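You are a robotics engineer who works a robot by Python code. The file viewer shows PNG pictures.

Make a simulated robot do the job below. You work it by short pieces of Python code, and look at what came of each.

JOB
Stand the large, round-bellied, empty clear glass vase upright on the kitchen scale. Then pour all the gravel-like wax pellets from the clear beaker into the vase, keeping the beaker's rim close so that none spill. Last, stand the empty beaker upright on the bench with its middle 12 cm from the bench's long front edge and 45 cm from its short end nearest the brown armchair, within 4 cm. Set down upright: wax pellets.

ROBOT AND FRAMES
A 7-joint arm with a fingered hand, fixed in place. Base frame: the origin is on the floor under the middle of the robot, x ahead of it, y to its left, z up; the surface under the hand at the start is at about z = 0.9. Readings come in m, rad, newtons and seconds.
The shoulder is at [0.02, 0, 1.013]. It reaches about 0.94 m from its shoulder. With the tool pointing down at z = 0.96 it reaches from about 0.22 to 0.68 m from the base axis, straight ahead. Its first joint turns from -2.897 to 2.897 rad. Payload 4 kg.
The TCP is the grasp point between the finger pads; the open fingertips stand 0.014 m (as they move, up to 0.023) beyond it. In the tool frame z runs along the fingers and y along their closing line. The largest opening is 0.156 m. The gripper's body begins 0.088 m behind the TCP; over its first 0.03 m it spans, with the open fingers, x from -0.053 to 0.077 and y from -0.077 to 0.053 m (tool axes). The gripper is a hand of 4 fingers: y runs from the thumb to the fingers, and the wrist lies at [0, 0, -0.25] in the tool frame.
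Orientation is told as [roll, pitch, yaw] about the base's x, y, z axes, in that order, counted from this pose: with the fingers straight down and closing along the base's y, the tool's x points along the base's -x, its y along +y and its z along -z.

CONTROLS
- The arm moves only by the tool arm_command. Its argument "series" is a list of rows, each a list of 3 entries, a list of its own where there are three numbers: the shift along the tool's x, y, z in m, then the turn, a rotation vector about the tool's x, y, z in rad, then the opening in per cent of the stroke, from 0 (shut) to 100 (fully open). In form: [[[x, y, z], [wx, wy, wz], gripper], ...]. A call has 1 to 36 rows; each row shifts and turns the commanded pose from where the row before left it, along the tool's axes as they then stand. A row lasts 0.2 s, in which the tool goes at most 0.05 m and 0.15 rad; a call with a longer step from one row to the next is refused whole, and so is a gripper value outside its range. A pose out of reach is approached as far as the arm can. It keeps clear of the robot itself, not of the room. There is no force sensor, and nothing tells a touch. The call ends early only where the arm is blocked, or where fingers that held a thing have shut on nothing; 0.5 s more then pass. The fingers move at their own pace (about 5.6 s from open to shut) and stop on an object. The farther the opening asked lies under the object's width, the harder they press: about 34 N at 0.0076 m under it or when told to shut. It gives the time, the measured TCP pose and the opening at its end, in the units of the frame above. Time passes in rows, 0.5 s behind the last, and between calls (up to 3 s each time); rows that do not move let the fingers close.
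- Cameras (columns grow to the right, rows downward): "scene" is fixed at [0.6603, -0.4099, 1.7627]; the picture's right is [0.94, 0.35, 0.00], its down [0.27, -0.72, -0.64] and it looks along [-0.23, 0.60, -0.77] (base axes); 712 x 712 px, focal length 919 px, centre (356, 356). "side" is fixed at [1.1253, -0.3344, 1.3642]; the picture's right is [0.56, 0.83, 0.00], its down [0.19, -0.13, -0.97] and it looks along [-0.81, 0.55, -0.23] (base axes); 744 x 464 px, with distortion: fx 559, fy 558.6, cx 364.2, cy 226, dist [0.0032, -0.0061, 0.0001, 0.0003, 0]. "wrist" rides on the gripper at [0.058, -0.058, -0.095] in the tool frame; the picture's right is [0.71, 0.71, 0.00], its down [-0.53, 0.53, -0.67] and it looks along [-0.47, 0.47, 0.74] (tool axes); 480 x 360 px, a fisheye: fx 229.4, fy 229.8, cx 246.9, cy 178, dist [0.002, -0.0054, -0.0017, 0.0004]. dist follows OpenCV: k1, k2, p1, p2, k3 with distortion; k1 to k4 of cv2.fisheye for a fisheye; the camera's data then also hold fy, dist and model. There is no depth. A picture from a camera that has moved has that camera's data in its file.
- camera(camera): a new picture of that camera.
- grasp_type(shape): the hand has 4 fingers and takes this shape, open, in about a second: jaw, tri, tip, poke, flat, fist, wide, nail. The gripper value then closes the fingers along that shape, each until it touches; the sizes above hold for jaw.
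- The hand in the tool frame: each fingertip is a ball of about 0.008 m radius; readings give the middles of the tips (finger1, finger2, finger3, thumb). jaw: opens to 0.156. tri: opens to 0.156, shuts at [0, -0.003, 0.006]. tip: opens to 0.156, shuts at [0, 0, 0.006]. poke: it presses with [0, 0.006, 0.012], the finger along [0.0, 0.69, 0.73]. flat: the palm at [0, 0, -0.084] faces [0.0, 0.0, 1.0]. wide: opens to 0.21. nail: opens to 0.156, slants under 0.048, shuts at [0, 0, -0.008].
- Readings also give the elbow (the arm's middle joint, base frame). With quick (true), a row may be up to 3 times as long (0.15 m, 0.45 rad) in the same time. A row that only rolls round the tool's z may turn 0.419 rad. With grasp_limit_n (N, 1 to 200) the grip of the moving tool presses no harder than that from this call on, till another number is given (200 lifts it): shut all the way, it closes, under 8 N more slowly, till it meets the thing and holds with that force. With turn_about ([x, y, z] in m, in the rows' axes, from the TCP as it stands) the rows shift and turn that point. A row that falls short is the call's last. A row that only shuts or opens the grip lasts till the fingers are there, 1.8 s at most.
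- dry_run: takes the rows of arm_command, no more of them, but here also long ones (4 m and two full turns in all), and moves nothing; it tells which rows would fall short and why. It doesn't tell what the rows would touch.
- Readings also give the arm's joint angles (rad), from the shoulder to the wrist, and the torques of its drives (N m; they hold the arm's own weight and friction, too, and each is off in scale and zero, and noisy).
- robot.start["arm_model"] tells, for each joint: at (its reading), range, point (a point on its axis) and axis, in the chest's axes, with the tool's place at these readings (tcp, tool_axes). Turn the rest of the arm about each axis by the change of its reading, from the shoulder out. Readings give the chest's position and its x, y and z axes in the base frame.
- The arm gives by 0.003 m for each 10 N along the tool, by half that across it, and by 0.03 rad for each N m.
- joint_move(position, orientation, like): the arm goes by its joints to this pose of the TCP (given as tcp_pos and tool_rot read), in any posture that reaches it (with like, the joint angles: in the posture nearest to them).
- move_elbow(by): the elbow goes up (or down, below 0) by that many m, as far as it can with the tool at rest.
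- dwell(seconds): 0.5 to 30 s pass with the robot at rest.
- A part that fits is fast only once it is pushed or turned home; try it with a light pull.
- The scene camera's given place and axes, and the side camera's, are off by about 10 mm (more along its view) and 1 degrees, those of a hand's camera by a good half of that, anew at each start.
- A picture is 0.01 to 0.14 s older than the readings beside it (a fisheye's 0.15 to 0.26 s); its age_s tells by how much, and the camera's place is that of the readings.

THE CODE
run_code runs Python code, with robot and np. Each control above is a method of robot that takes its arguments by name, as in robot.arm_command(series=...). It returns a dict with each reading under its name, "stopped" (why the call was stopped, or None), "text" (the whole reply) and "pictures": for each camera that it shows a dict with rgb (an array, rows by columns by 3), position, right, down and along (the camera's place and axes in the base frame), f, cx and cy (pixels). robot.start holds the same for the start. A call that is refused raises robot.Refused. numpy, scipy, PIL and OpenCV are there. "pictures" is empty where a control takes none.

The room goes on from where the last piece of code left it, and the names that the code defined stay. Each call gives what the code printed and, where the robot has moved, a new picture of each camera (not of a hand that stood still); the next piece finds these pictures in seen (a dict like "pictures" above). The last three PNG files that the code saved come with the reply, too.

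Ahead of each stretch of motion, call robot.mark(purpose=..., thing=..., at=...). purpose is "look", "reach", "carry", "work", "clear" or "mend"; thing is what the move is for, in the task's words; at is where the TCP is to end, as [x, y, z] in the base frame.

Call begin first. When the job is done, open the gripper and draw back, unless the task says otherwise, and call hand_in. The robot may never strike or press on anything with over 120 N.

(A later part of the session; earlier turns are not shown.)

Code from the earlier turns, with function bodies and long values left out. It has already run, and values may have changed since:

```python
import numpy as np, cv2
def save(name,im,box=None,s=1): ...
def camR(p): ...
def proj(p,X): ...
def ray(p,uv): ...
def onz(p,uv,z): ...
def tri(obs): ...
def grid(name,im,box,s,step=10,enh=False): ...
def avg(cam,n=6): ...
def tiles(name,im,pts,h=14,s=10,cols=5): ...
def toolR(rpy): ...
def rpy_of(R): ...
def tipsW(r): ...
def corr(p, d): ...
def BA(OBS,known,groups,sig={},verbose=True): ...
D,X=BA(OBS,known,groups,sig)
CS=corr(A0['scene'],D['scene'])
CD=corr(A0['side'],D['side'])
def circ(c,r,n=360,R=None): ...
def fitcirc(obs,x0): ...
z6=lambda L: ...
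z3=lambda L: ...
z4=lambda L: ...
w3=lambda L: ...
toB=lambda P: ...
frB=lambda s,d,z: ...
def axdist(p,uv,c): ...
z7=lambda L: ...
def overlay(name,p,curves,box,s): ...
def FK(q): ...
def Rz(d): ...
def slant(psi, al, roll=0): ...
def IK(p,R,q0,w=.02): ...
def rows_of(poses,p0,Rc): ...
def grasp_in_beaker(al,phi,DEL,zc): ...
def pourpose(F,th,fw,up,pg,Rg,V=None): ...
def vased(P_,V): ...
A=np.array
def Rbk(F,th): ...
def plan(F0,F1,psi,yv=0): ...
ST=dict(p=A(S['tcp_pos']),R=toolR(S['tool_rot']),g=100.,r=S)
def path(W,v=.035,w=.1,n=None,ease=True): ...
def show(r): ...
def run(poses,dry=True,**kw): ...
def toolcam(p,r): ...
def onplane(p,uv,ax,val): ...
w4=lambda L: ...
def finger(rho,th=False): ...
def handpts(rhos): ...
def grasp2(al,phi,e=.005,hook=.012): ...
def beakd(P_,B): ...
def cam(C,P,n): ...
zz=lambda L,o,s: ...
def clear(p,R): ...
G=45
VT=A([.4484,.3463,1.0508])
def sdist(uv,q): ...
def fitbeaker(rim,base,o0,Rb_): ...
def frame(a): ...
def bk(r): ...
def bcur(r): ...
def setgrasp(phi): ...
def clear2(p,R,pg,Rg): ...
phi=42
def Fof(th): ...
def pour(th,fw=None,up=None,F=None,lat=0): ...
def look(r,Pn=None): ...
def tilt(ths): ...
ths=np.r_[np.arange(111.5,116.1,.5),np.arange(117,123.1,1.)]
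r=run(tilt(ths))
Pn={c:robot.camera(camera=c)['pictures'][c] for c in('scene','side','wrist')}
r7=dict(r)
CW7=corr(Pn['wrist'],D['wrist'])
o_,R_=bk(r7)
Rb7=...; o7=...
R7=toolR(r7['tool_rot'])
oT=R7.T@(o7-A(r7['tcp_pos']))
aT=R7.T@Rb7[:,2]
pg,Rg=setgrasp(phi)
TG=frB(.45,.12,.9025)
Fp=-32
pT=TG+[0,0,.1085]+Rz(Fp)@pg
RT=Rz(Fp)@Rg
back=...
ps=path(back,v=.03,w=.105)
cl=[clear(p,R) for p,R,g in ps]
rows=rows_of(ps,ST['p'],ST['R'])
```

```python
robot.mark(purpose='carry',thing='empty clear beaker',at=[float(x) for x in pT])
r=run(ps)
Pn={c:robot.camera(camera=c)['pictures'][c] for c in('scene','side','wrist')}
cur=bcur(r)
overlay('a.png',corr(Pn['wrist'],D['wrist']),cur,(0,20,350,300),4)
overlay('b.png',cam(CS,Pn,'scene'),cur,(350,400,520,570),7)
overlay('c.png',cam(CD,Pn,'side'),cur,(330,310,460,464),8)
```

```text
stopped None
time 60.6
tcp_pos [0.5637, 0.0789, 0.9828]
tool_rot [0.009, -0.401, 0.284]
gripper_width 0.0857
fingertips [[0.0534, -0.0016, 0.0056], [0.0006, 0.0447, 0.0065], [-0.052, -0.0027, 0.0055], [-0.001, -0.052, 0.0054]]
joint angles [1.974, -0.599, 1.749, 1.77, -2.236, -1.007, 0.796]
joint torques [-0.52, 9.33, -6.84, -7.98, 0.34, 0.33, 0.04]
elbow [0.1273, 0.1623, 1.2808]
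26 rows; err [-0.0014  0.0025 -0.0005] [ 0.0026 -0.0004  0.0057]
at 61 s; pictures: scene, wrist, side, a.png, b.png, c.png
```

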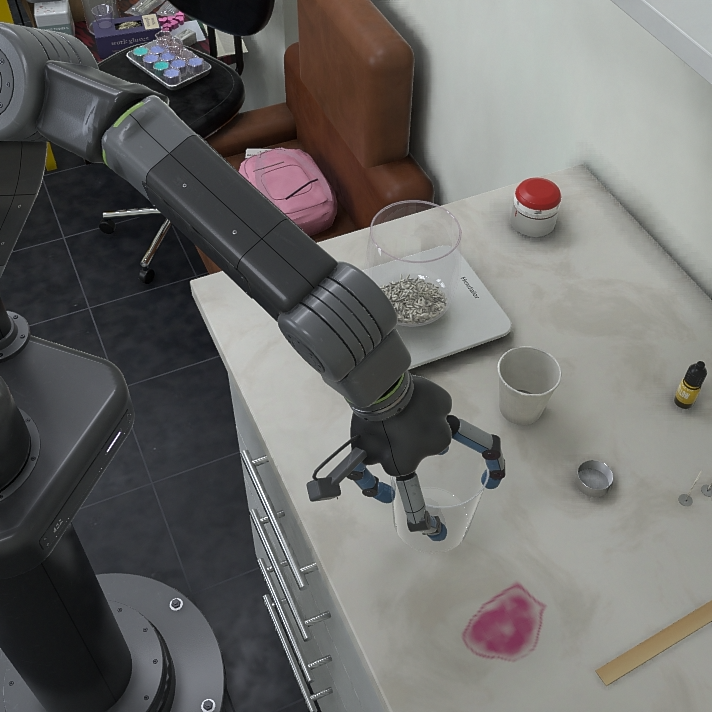

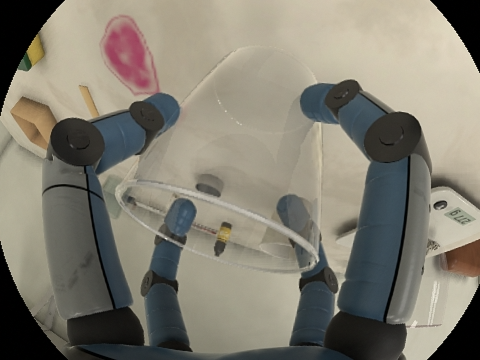

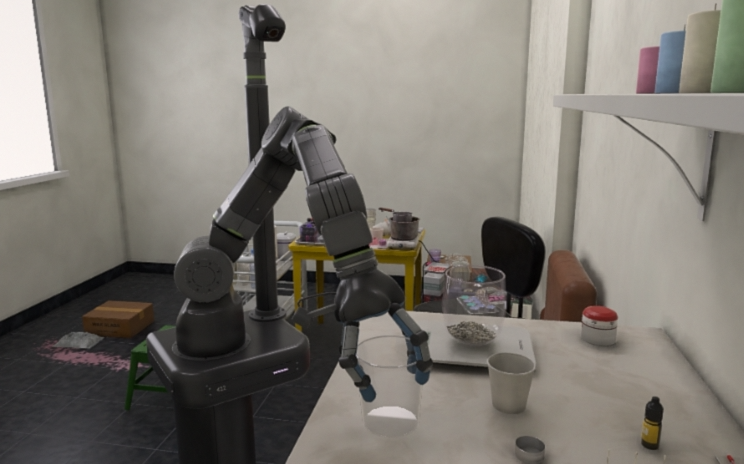

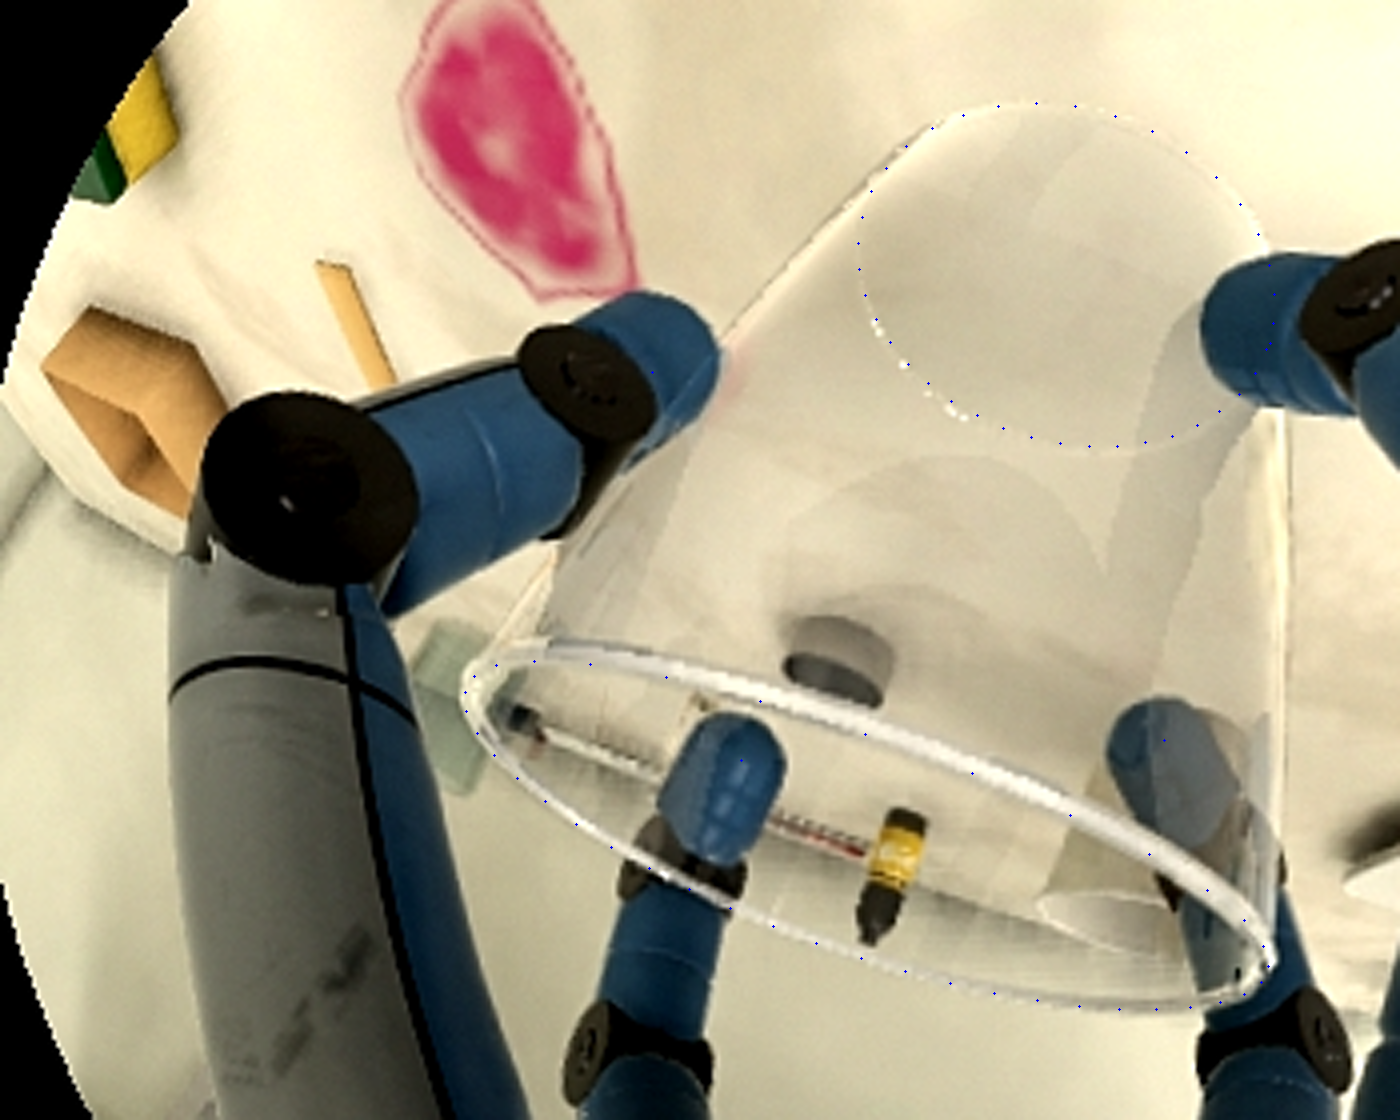

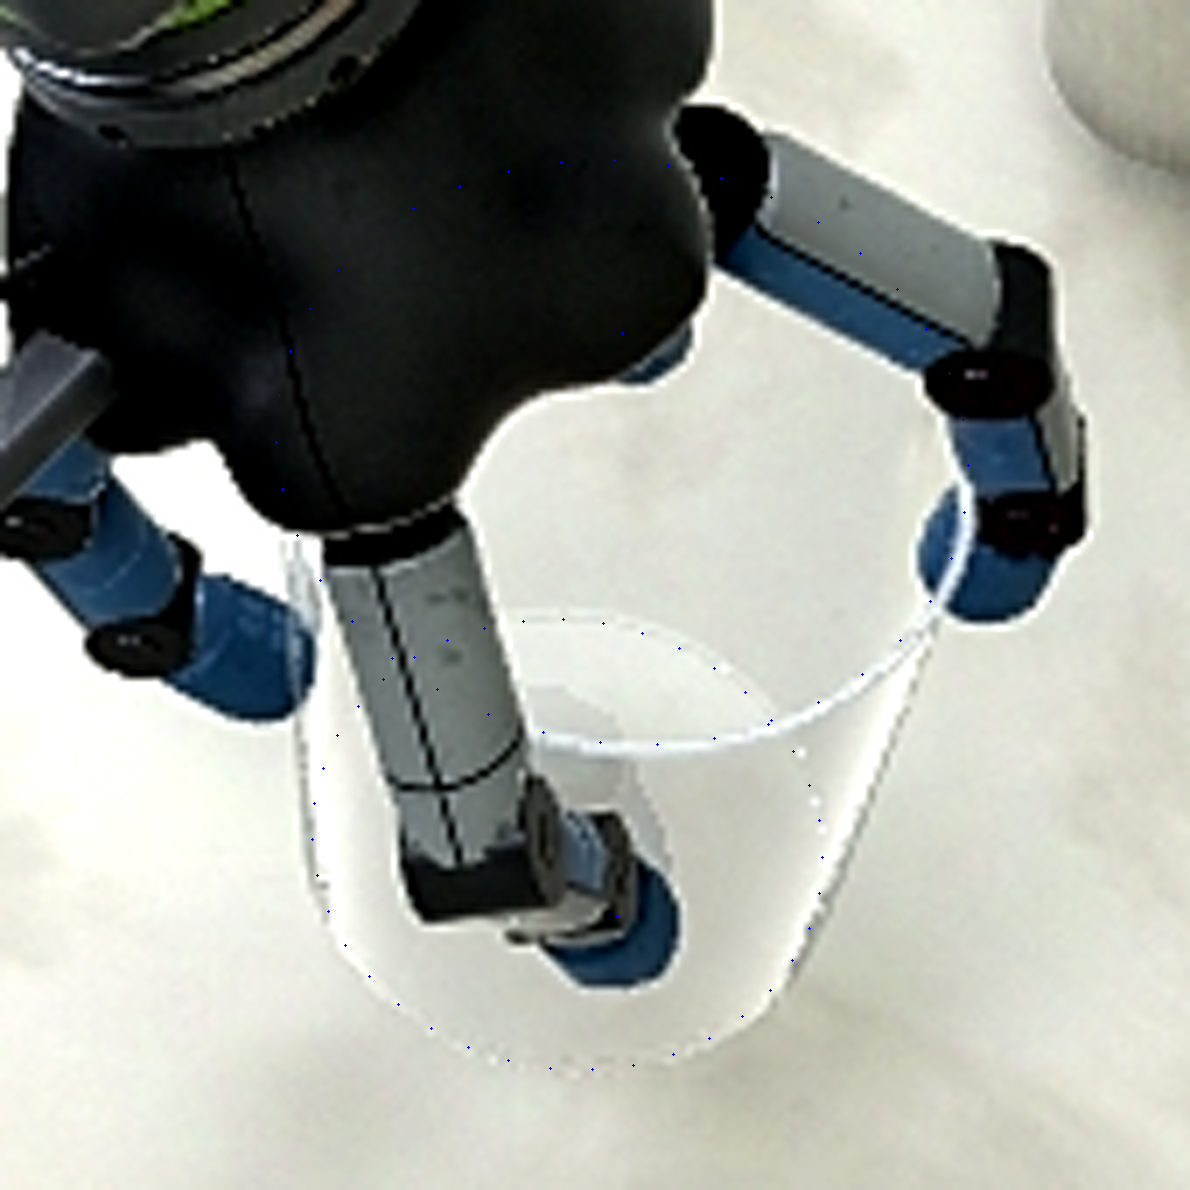

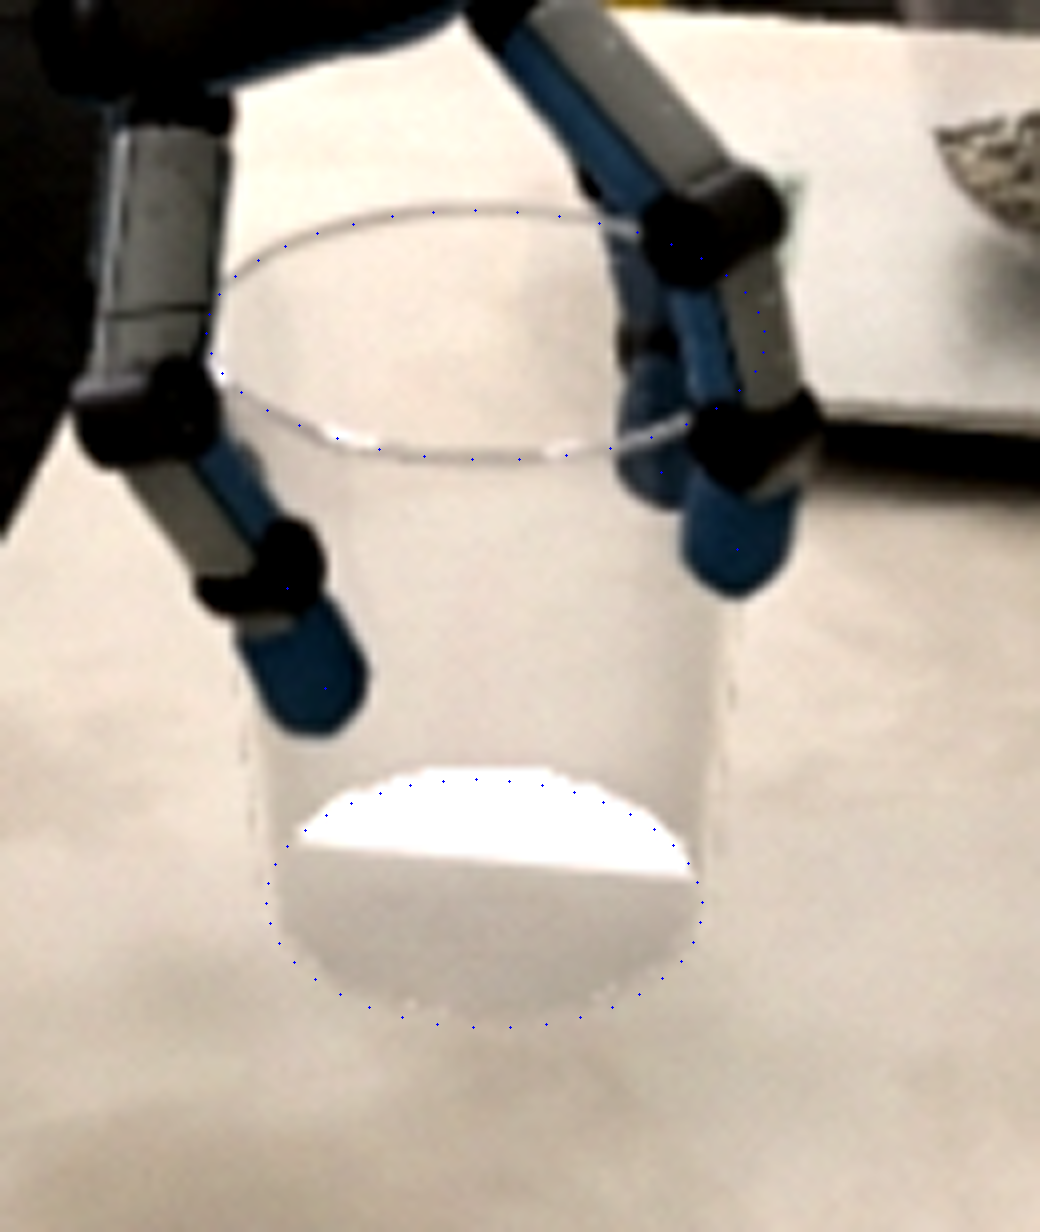

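```python
pE=pT+[.001,-.0015,-.0015]
r=run(path([(pE,RT,G)],n=5))
```

```text
stopped None
time 61.8
tcp_pos [0.5655, 0.0762, 0.9713]
tool_rot [0.007, -0.403, 0.285]
gripper_width 0.0856
fingertips [[0.0534, -0.0016, 0.0056], [0.0006, 0.0447, 0.0065], [-0.052, -0.0027, 0.0055], [-0.0003, -0.0507, 0.0058]]
joint angles [1.99, -0.611, 1.768, 1.785, -2.213, -0.986, 0.771]
joint torques [0.21, 8.87, -5.86, -5.56, 0.0, 0.1, 0.05]
elbow [0.1312, 0.1603, 1.2745]
5 rows; err [-0.0006  0.0013  0.0015] [ 0.0014 -0.0029  0.006 ]
at 62 s; pictures: scene, wrist, side
```

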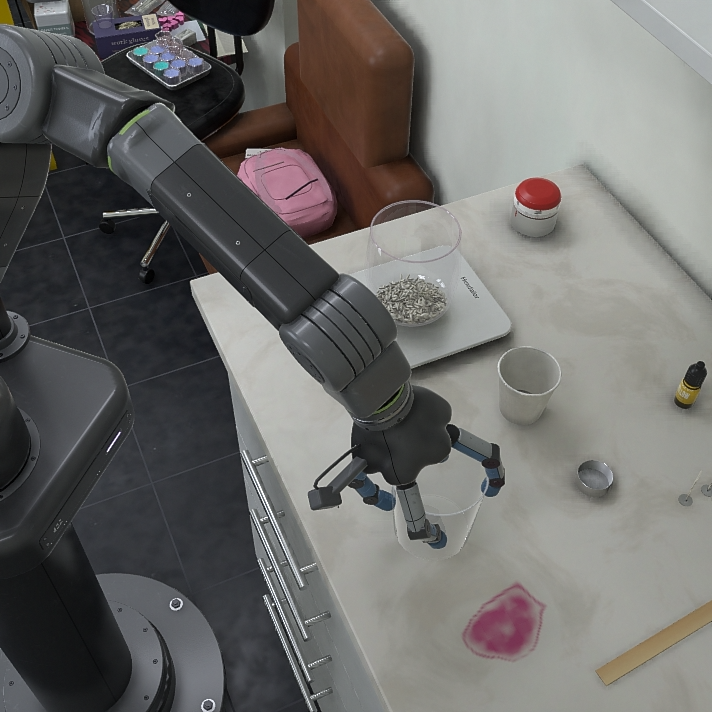

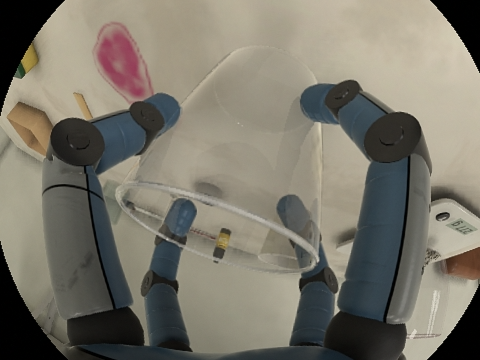

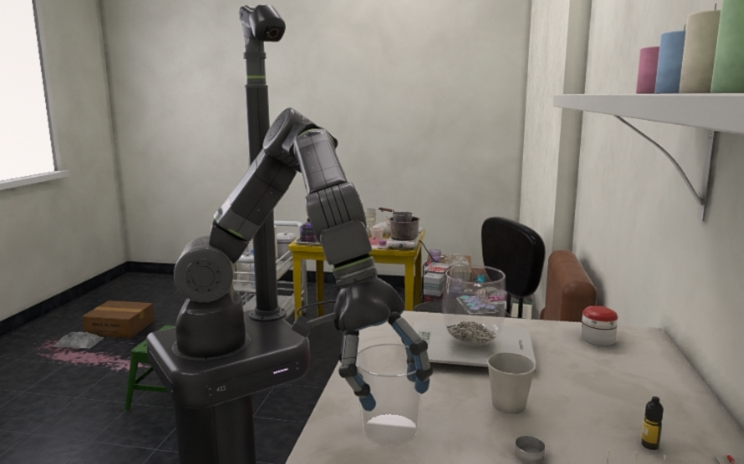

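```python
Bn=bk(r)[0];print(Bn)
keep=dict(ST);ST['g']=85
pEnd=pE+[-.045,-.045,.19]
ps=path([(pE+[0,0,.05],RT,95),(pE+[-.003,-.002,.1],RT,100),(pEnd,RT,100)],v=.03)
ST.update(keep)
cs=[]
for p,R,g in [(pE,RT,85)]+ps:
    H=handpts([.008+.078*g/100]*4);Q=p+H[:,:3]@R.T;cs.append((beakd(Q,Bn)-H[:,3]).min())
print(np.round(cs,3))
if min(cs)>.006:
    robot.mark(purpose='clear',thing='empty clear beaker',at=[float(x) for x in pEnd])
    r=run([(pE,RT,85)]+ps)
    Pn={c:robot.camera(camera=c)['pictures'][c] for c in('scene','side','wrist')}
    cur=[circ(TG+[0,0,.1085],.0471,40),circ(TG,.038,40),circ(VT,.0507,40)]
    overlay('a.png',cam(CS,Pn,'scene'),cur,(270,170,600,580),3)
    overlay('b.png',cam(CD,Pn,'side'),cur,(330,240,630,464),4)
    save('c.png',Pn['wrist']['rgb'],None,3)
```

```text
[0.56589487 0.07195272 1.01098286]
[0.004 0.009 0.016 0.017 0.018 0.031 0.055 0.084 0.107 0.123 0.131]
at 62 s; pictures: none, as the robot has not moved
```

```python
robot.mark(purpose='clear',thing='empty clear beaker',at=[float(x) for x in pEnd])
r=run([(pE,RT,85)]+ps)
Pn={c:robot.camera(camera=c)['pictures'][c] for c in('scene','side','wrist')}
cur=[circ(TG+[0,0,.1085],.0471,40),circ(TG,.038,40),circ(VT,.0507,40)]
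overlay('a.png',cam(CS,Pn,'scene'),cur,(270,170,600,580),3)
overlay('b.png',cam(CD,Pn,'side'),cur,(330,240,630,464),4)
save('c.png',Pn['wrist']['rgb'],None,3)
```

```text
stopped None
time 66.0
tcp_pos [0.521, 0.031, 1.1589]
tool_rot [0.009, -0.401, 0.284]
gripper_width 0.1537
fingertips [[0.086, 0.0001, 0.0056], [0.0004, 0.0863, 0.006], [-0.0859, -0.0008, 0.0063], [-0.0004, -0.0865, 0.0058]]
joint angles [1.82, -0.417, 1.421, 1.511, -2.477, -1.37, 0.913]
joint torques [-0.33, 5.98, -4.4, -8.51, 0.2, 0.35, 0.08]
elbow [0.0874, 0.1122, 1.3133]
11 rows; err [-0.0001  0.0011 -0.0009] [ 0.0026 -0.0004  0.0057]
at 66 s; pictures: scene, wrist, side, a.png, b.png, c.png
```

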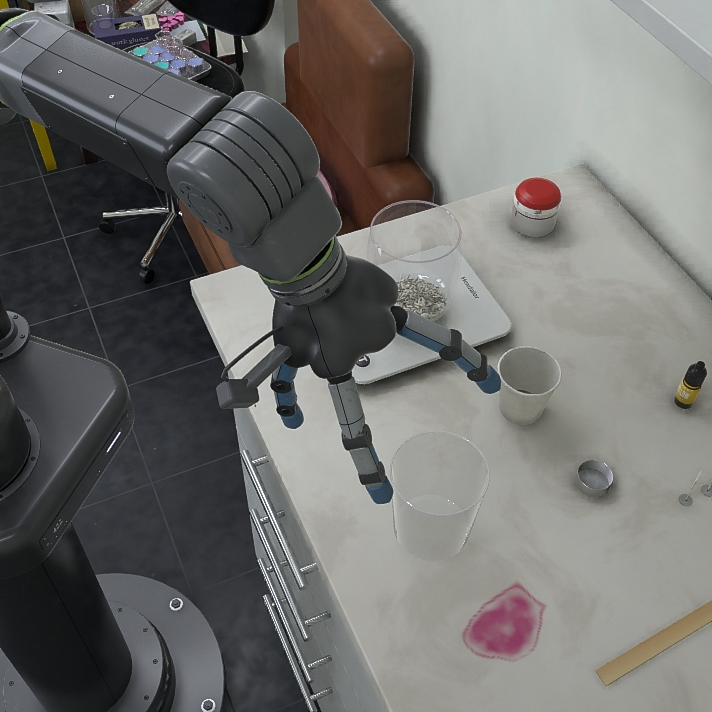

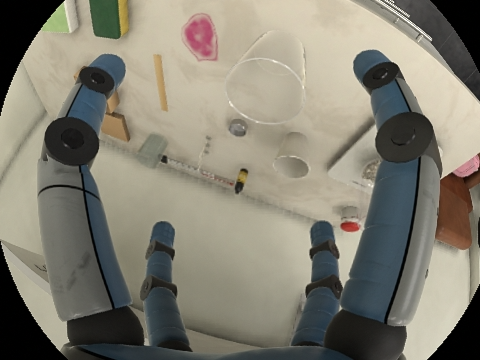

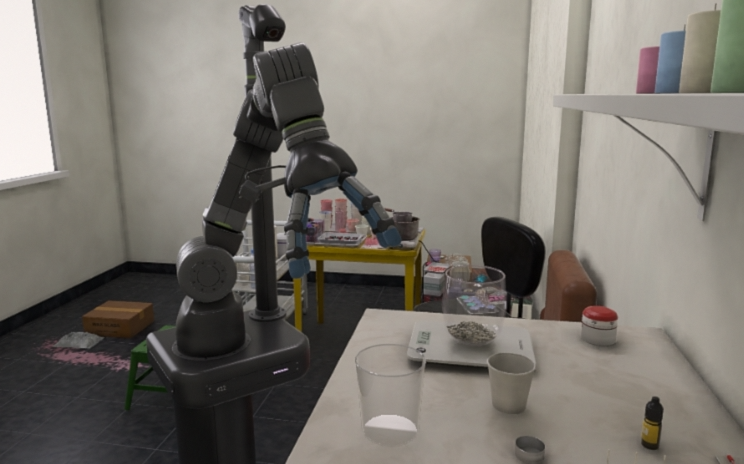

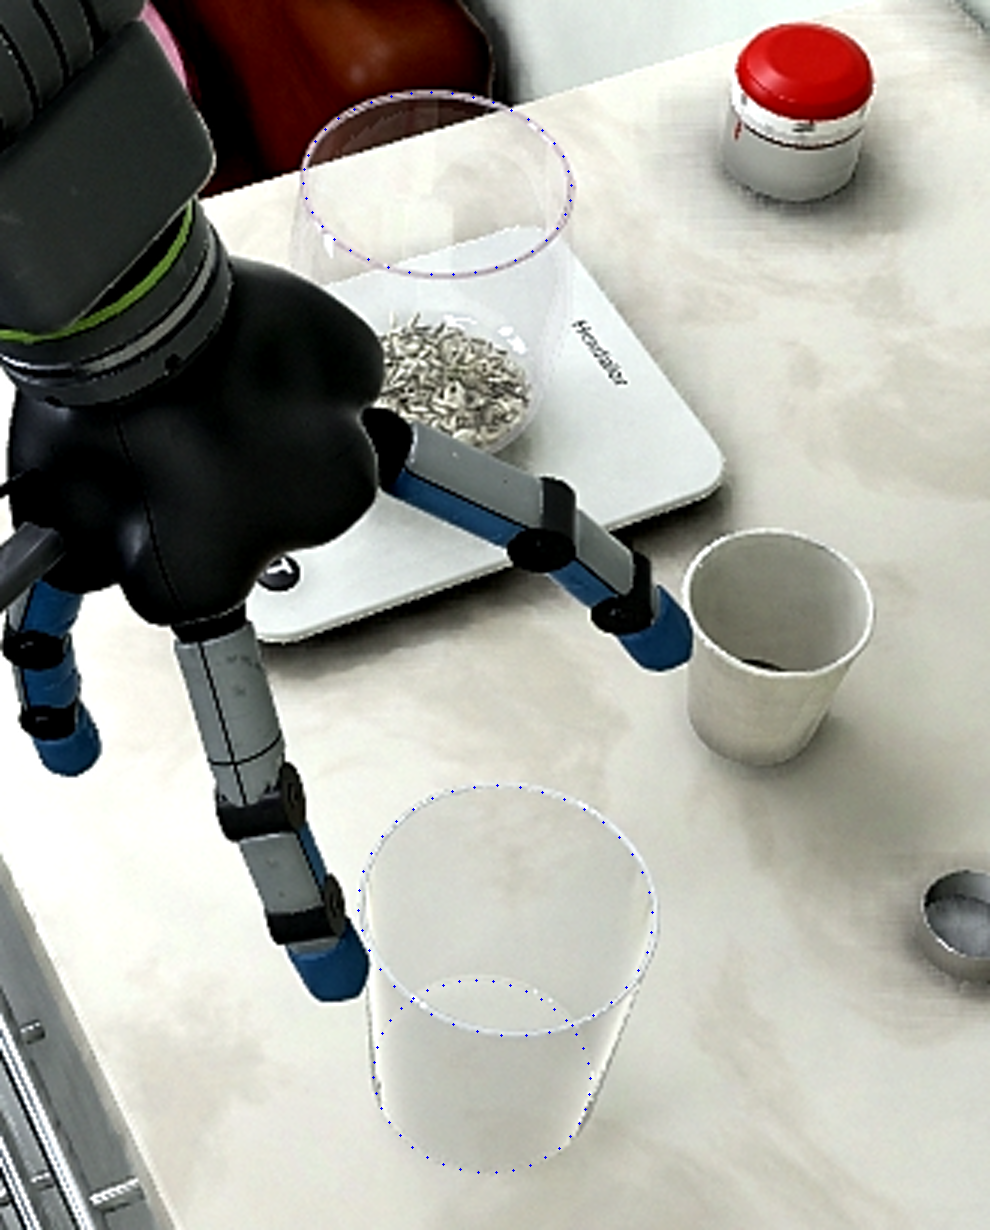

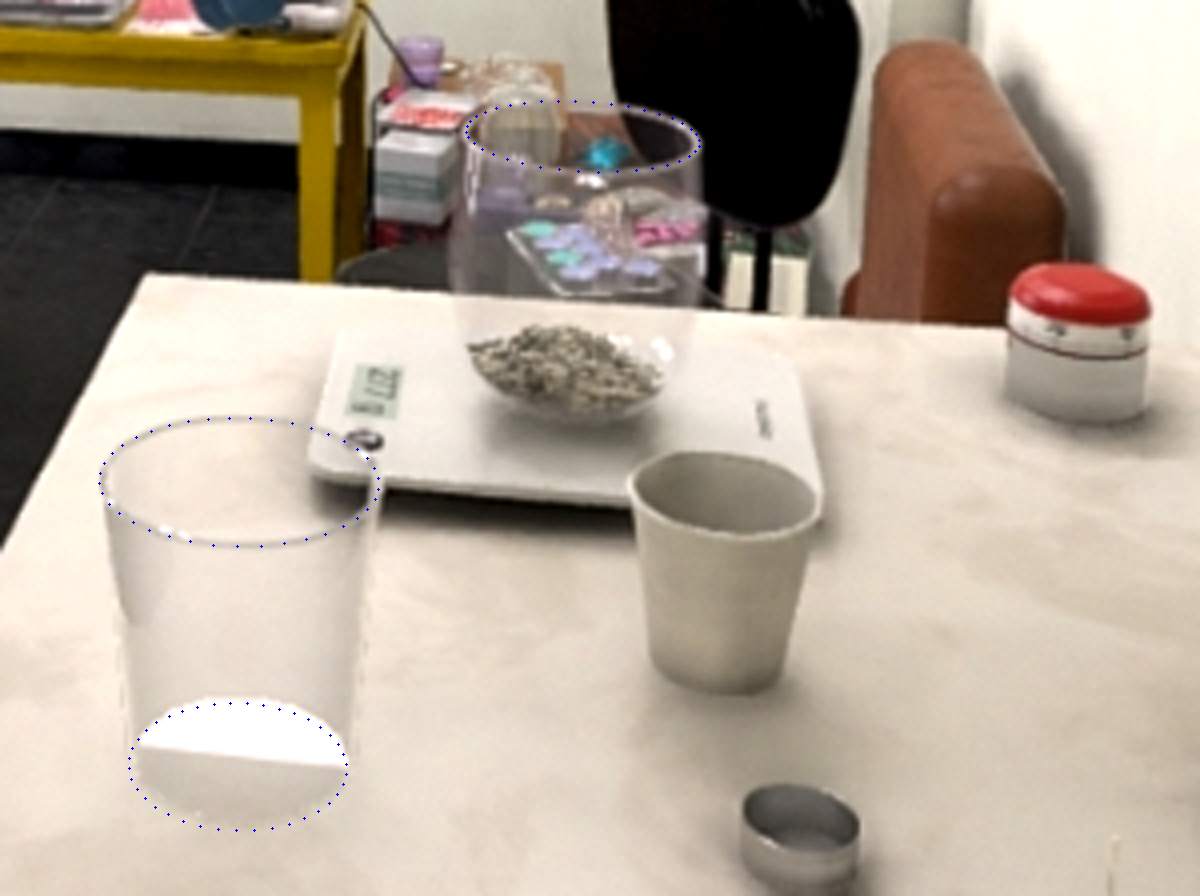

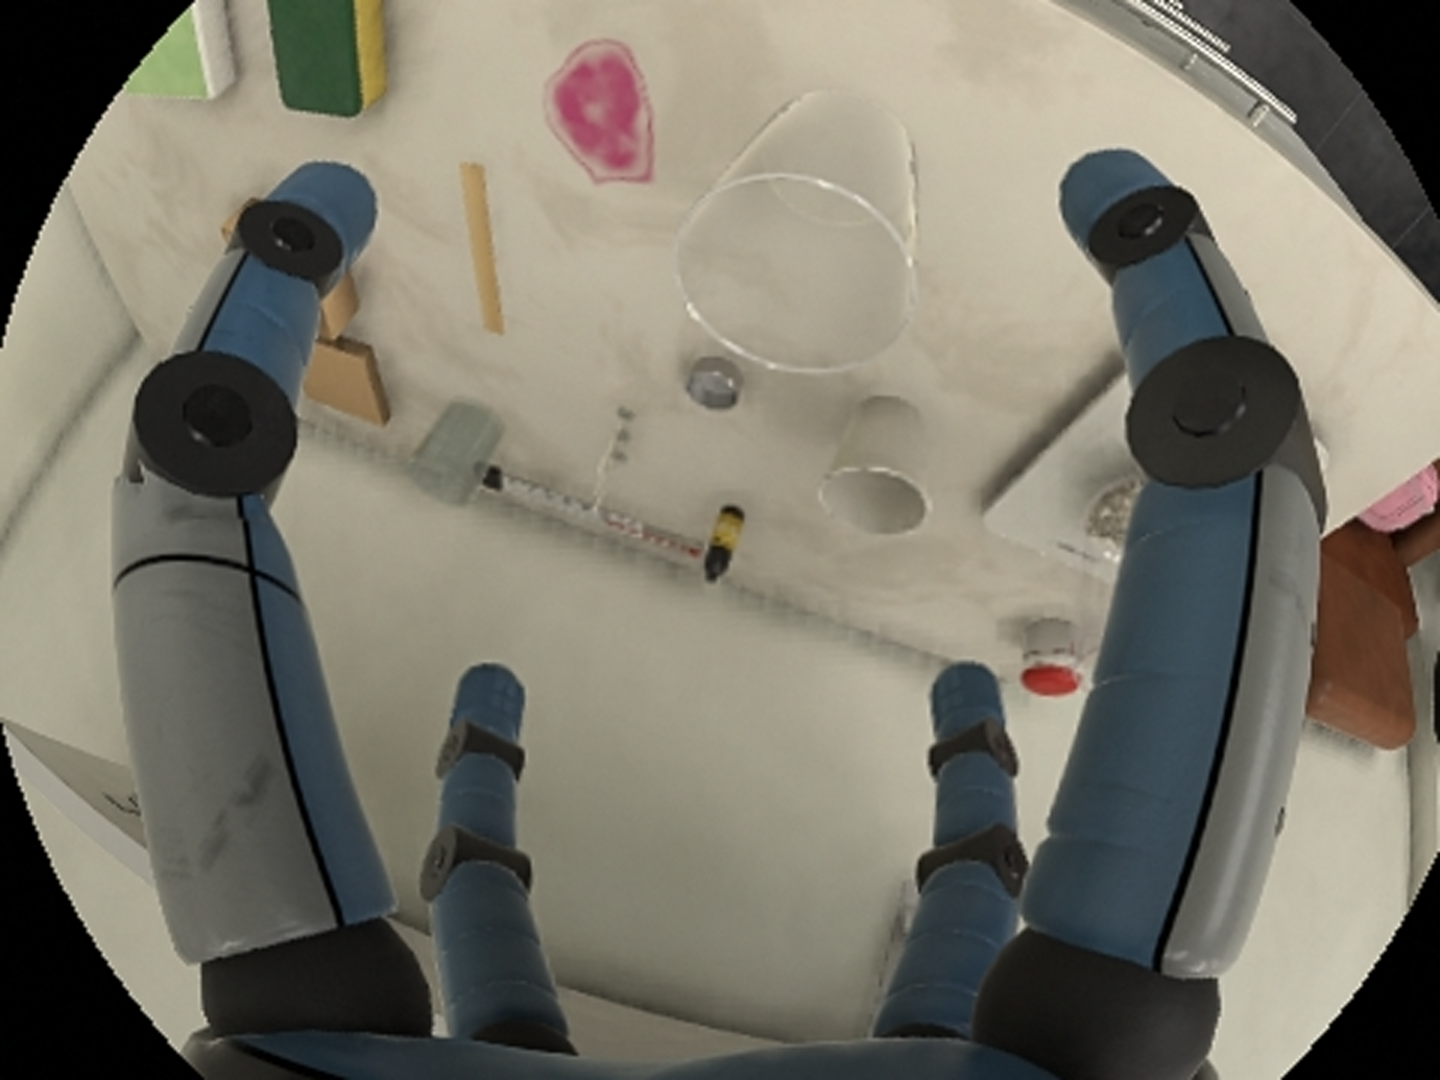

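Request:
hand_in()

```text
Handed in.
```

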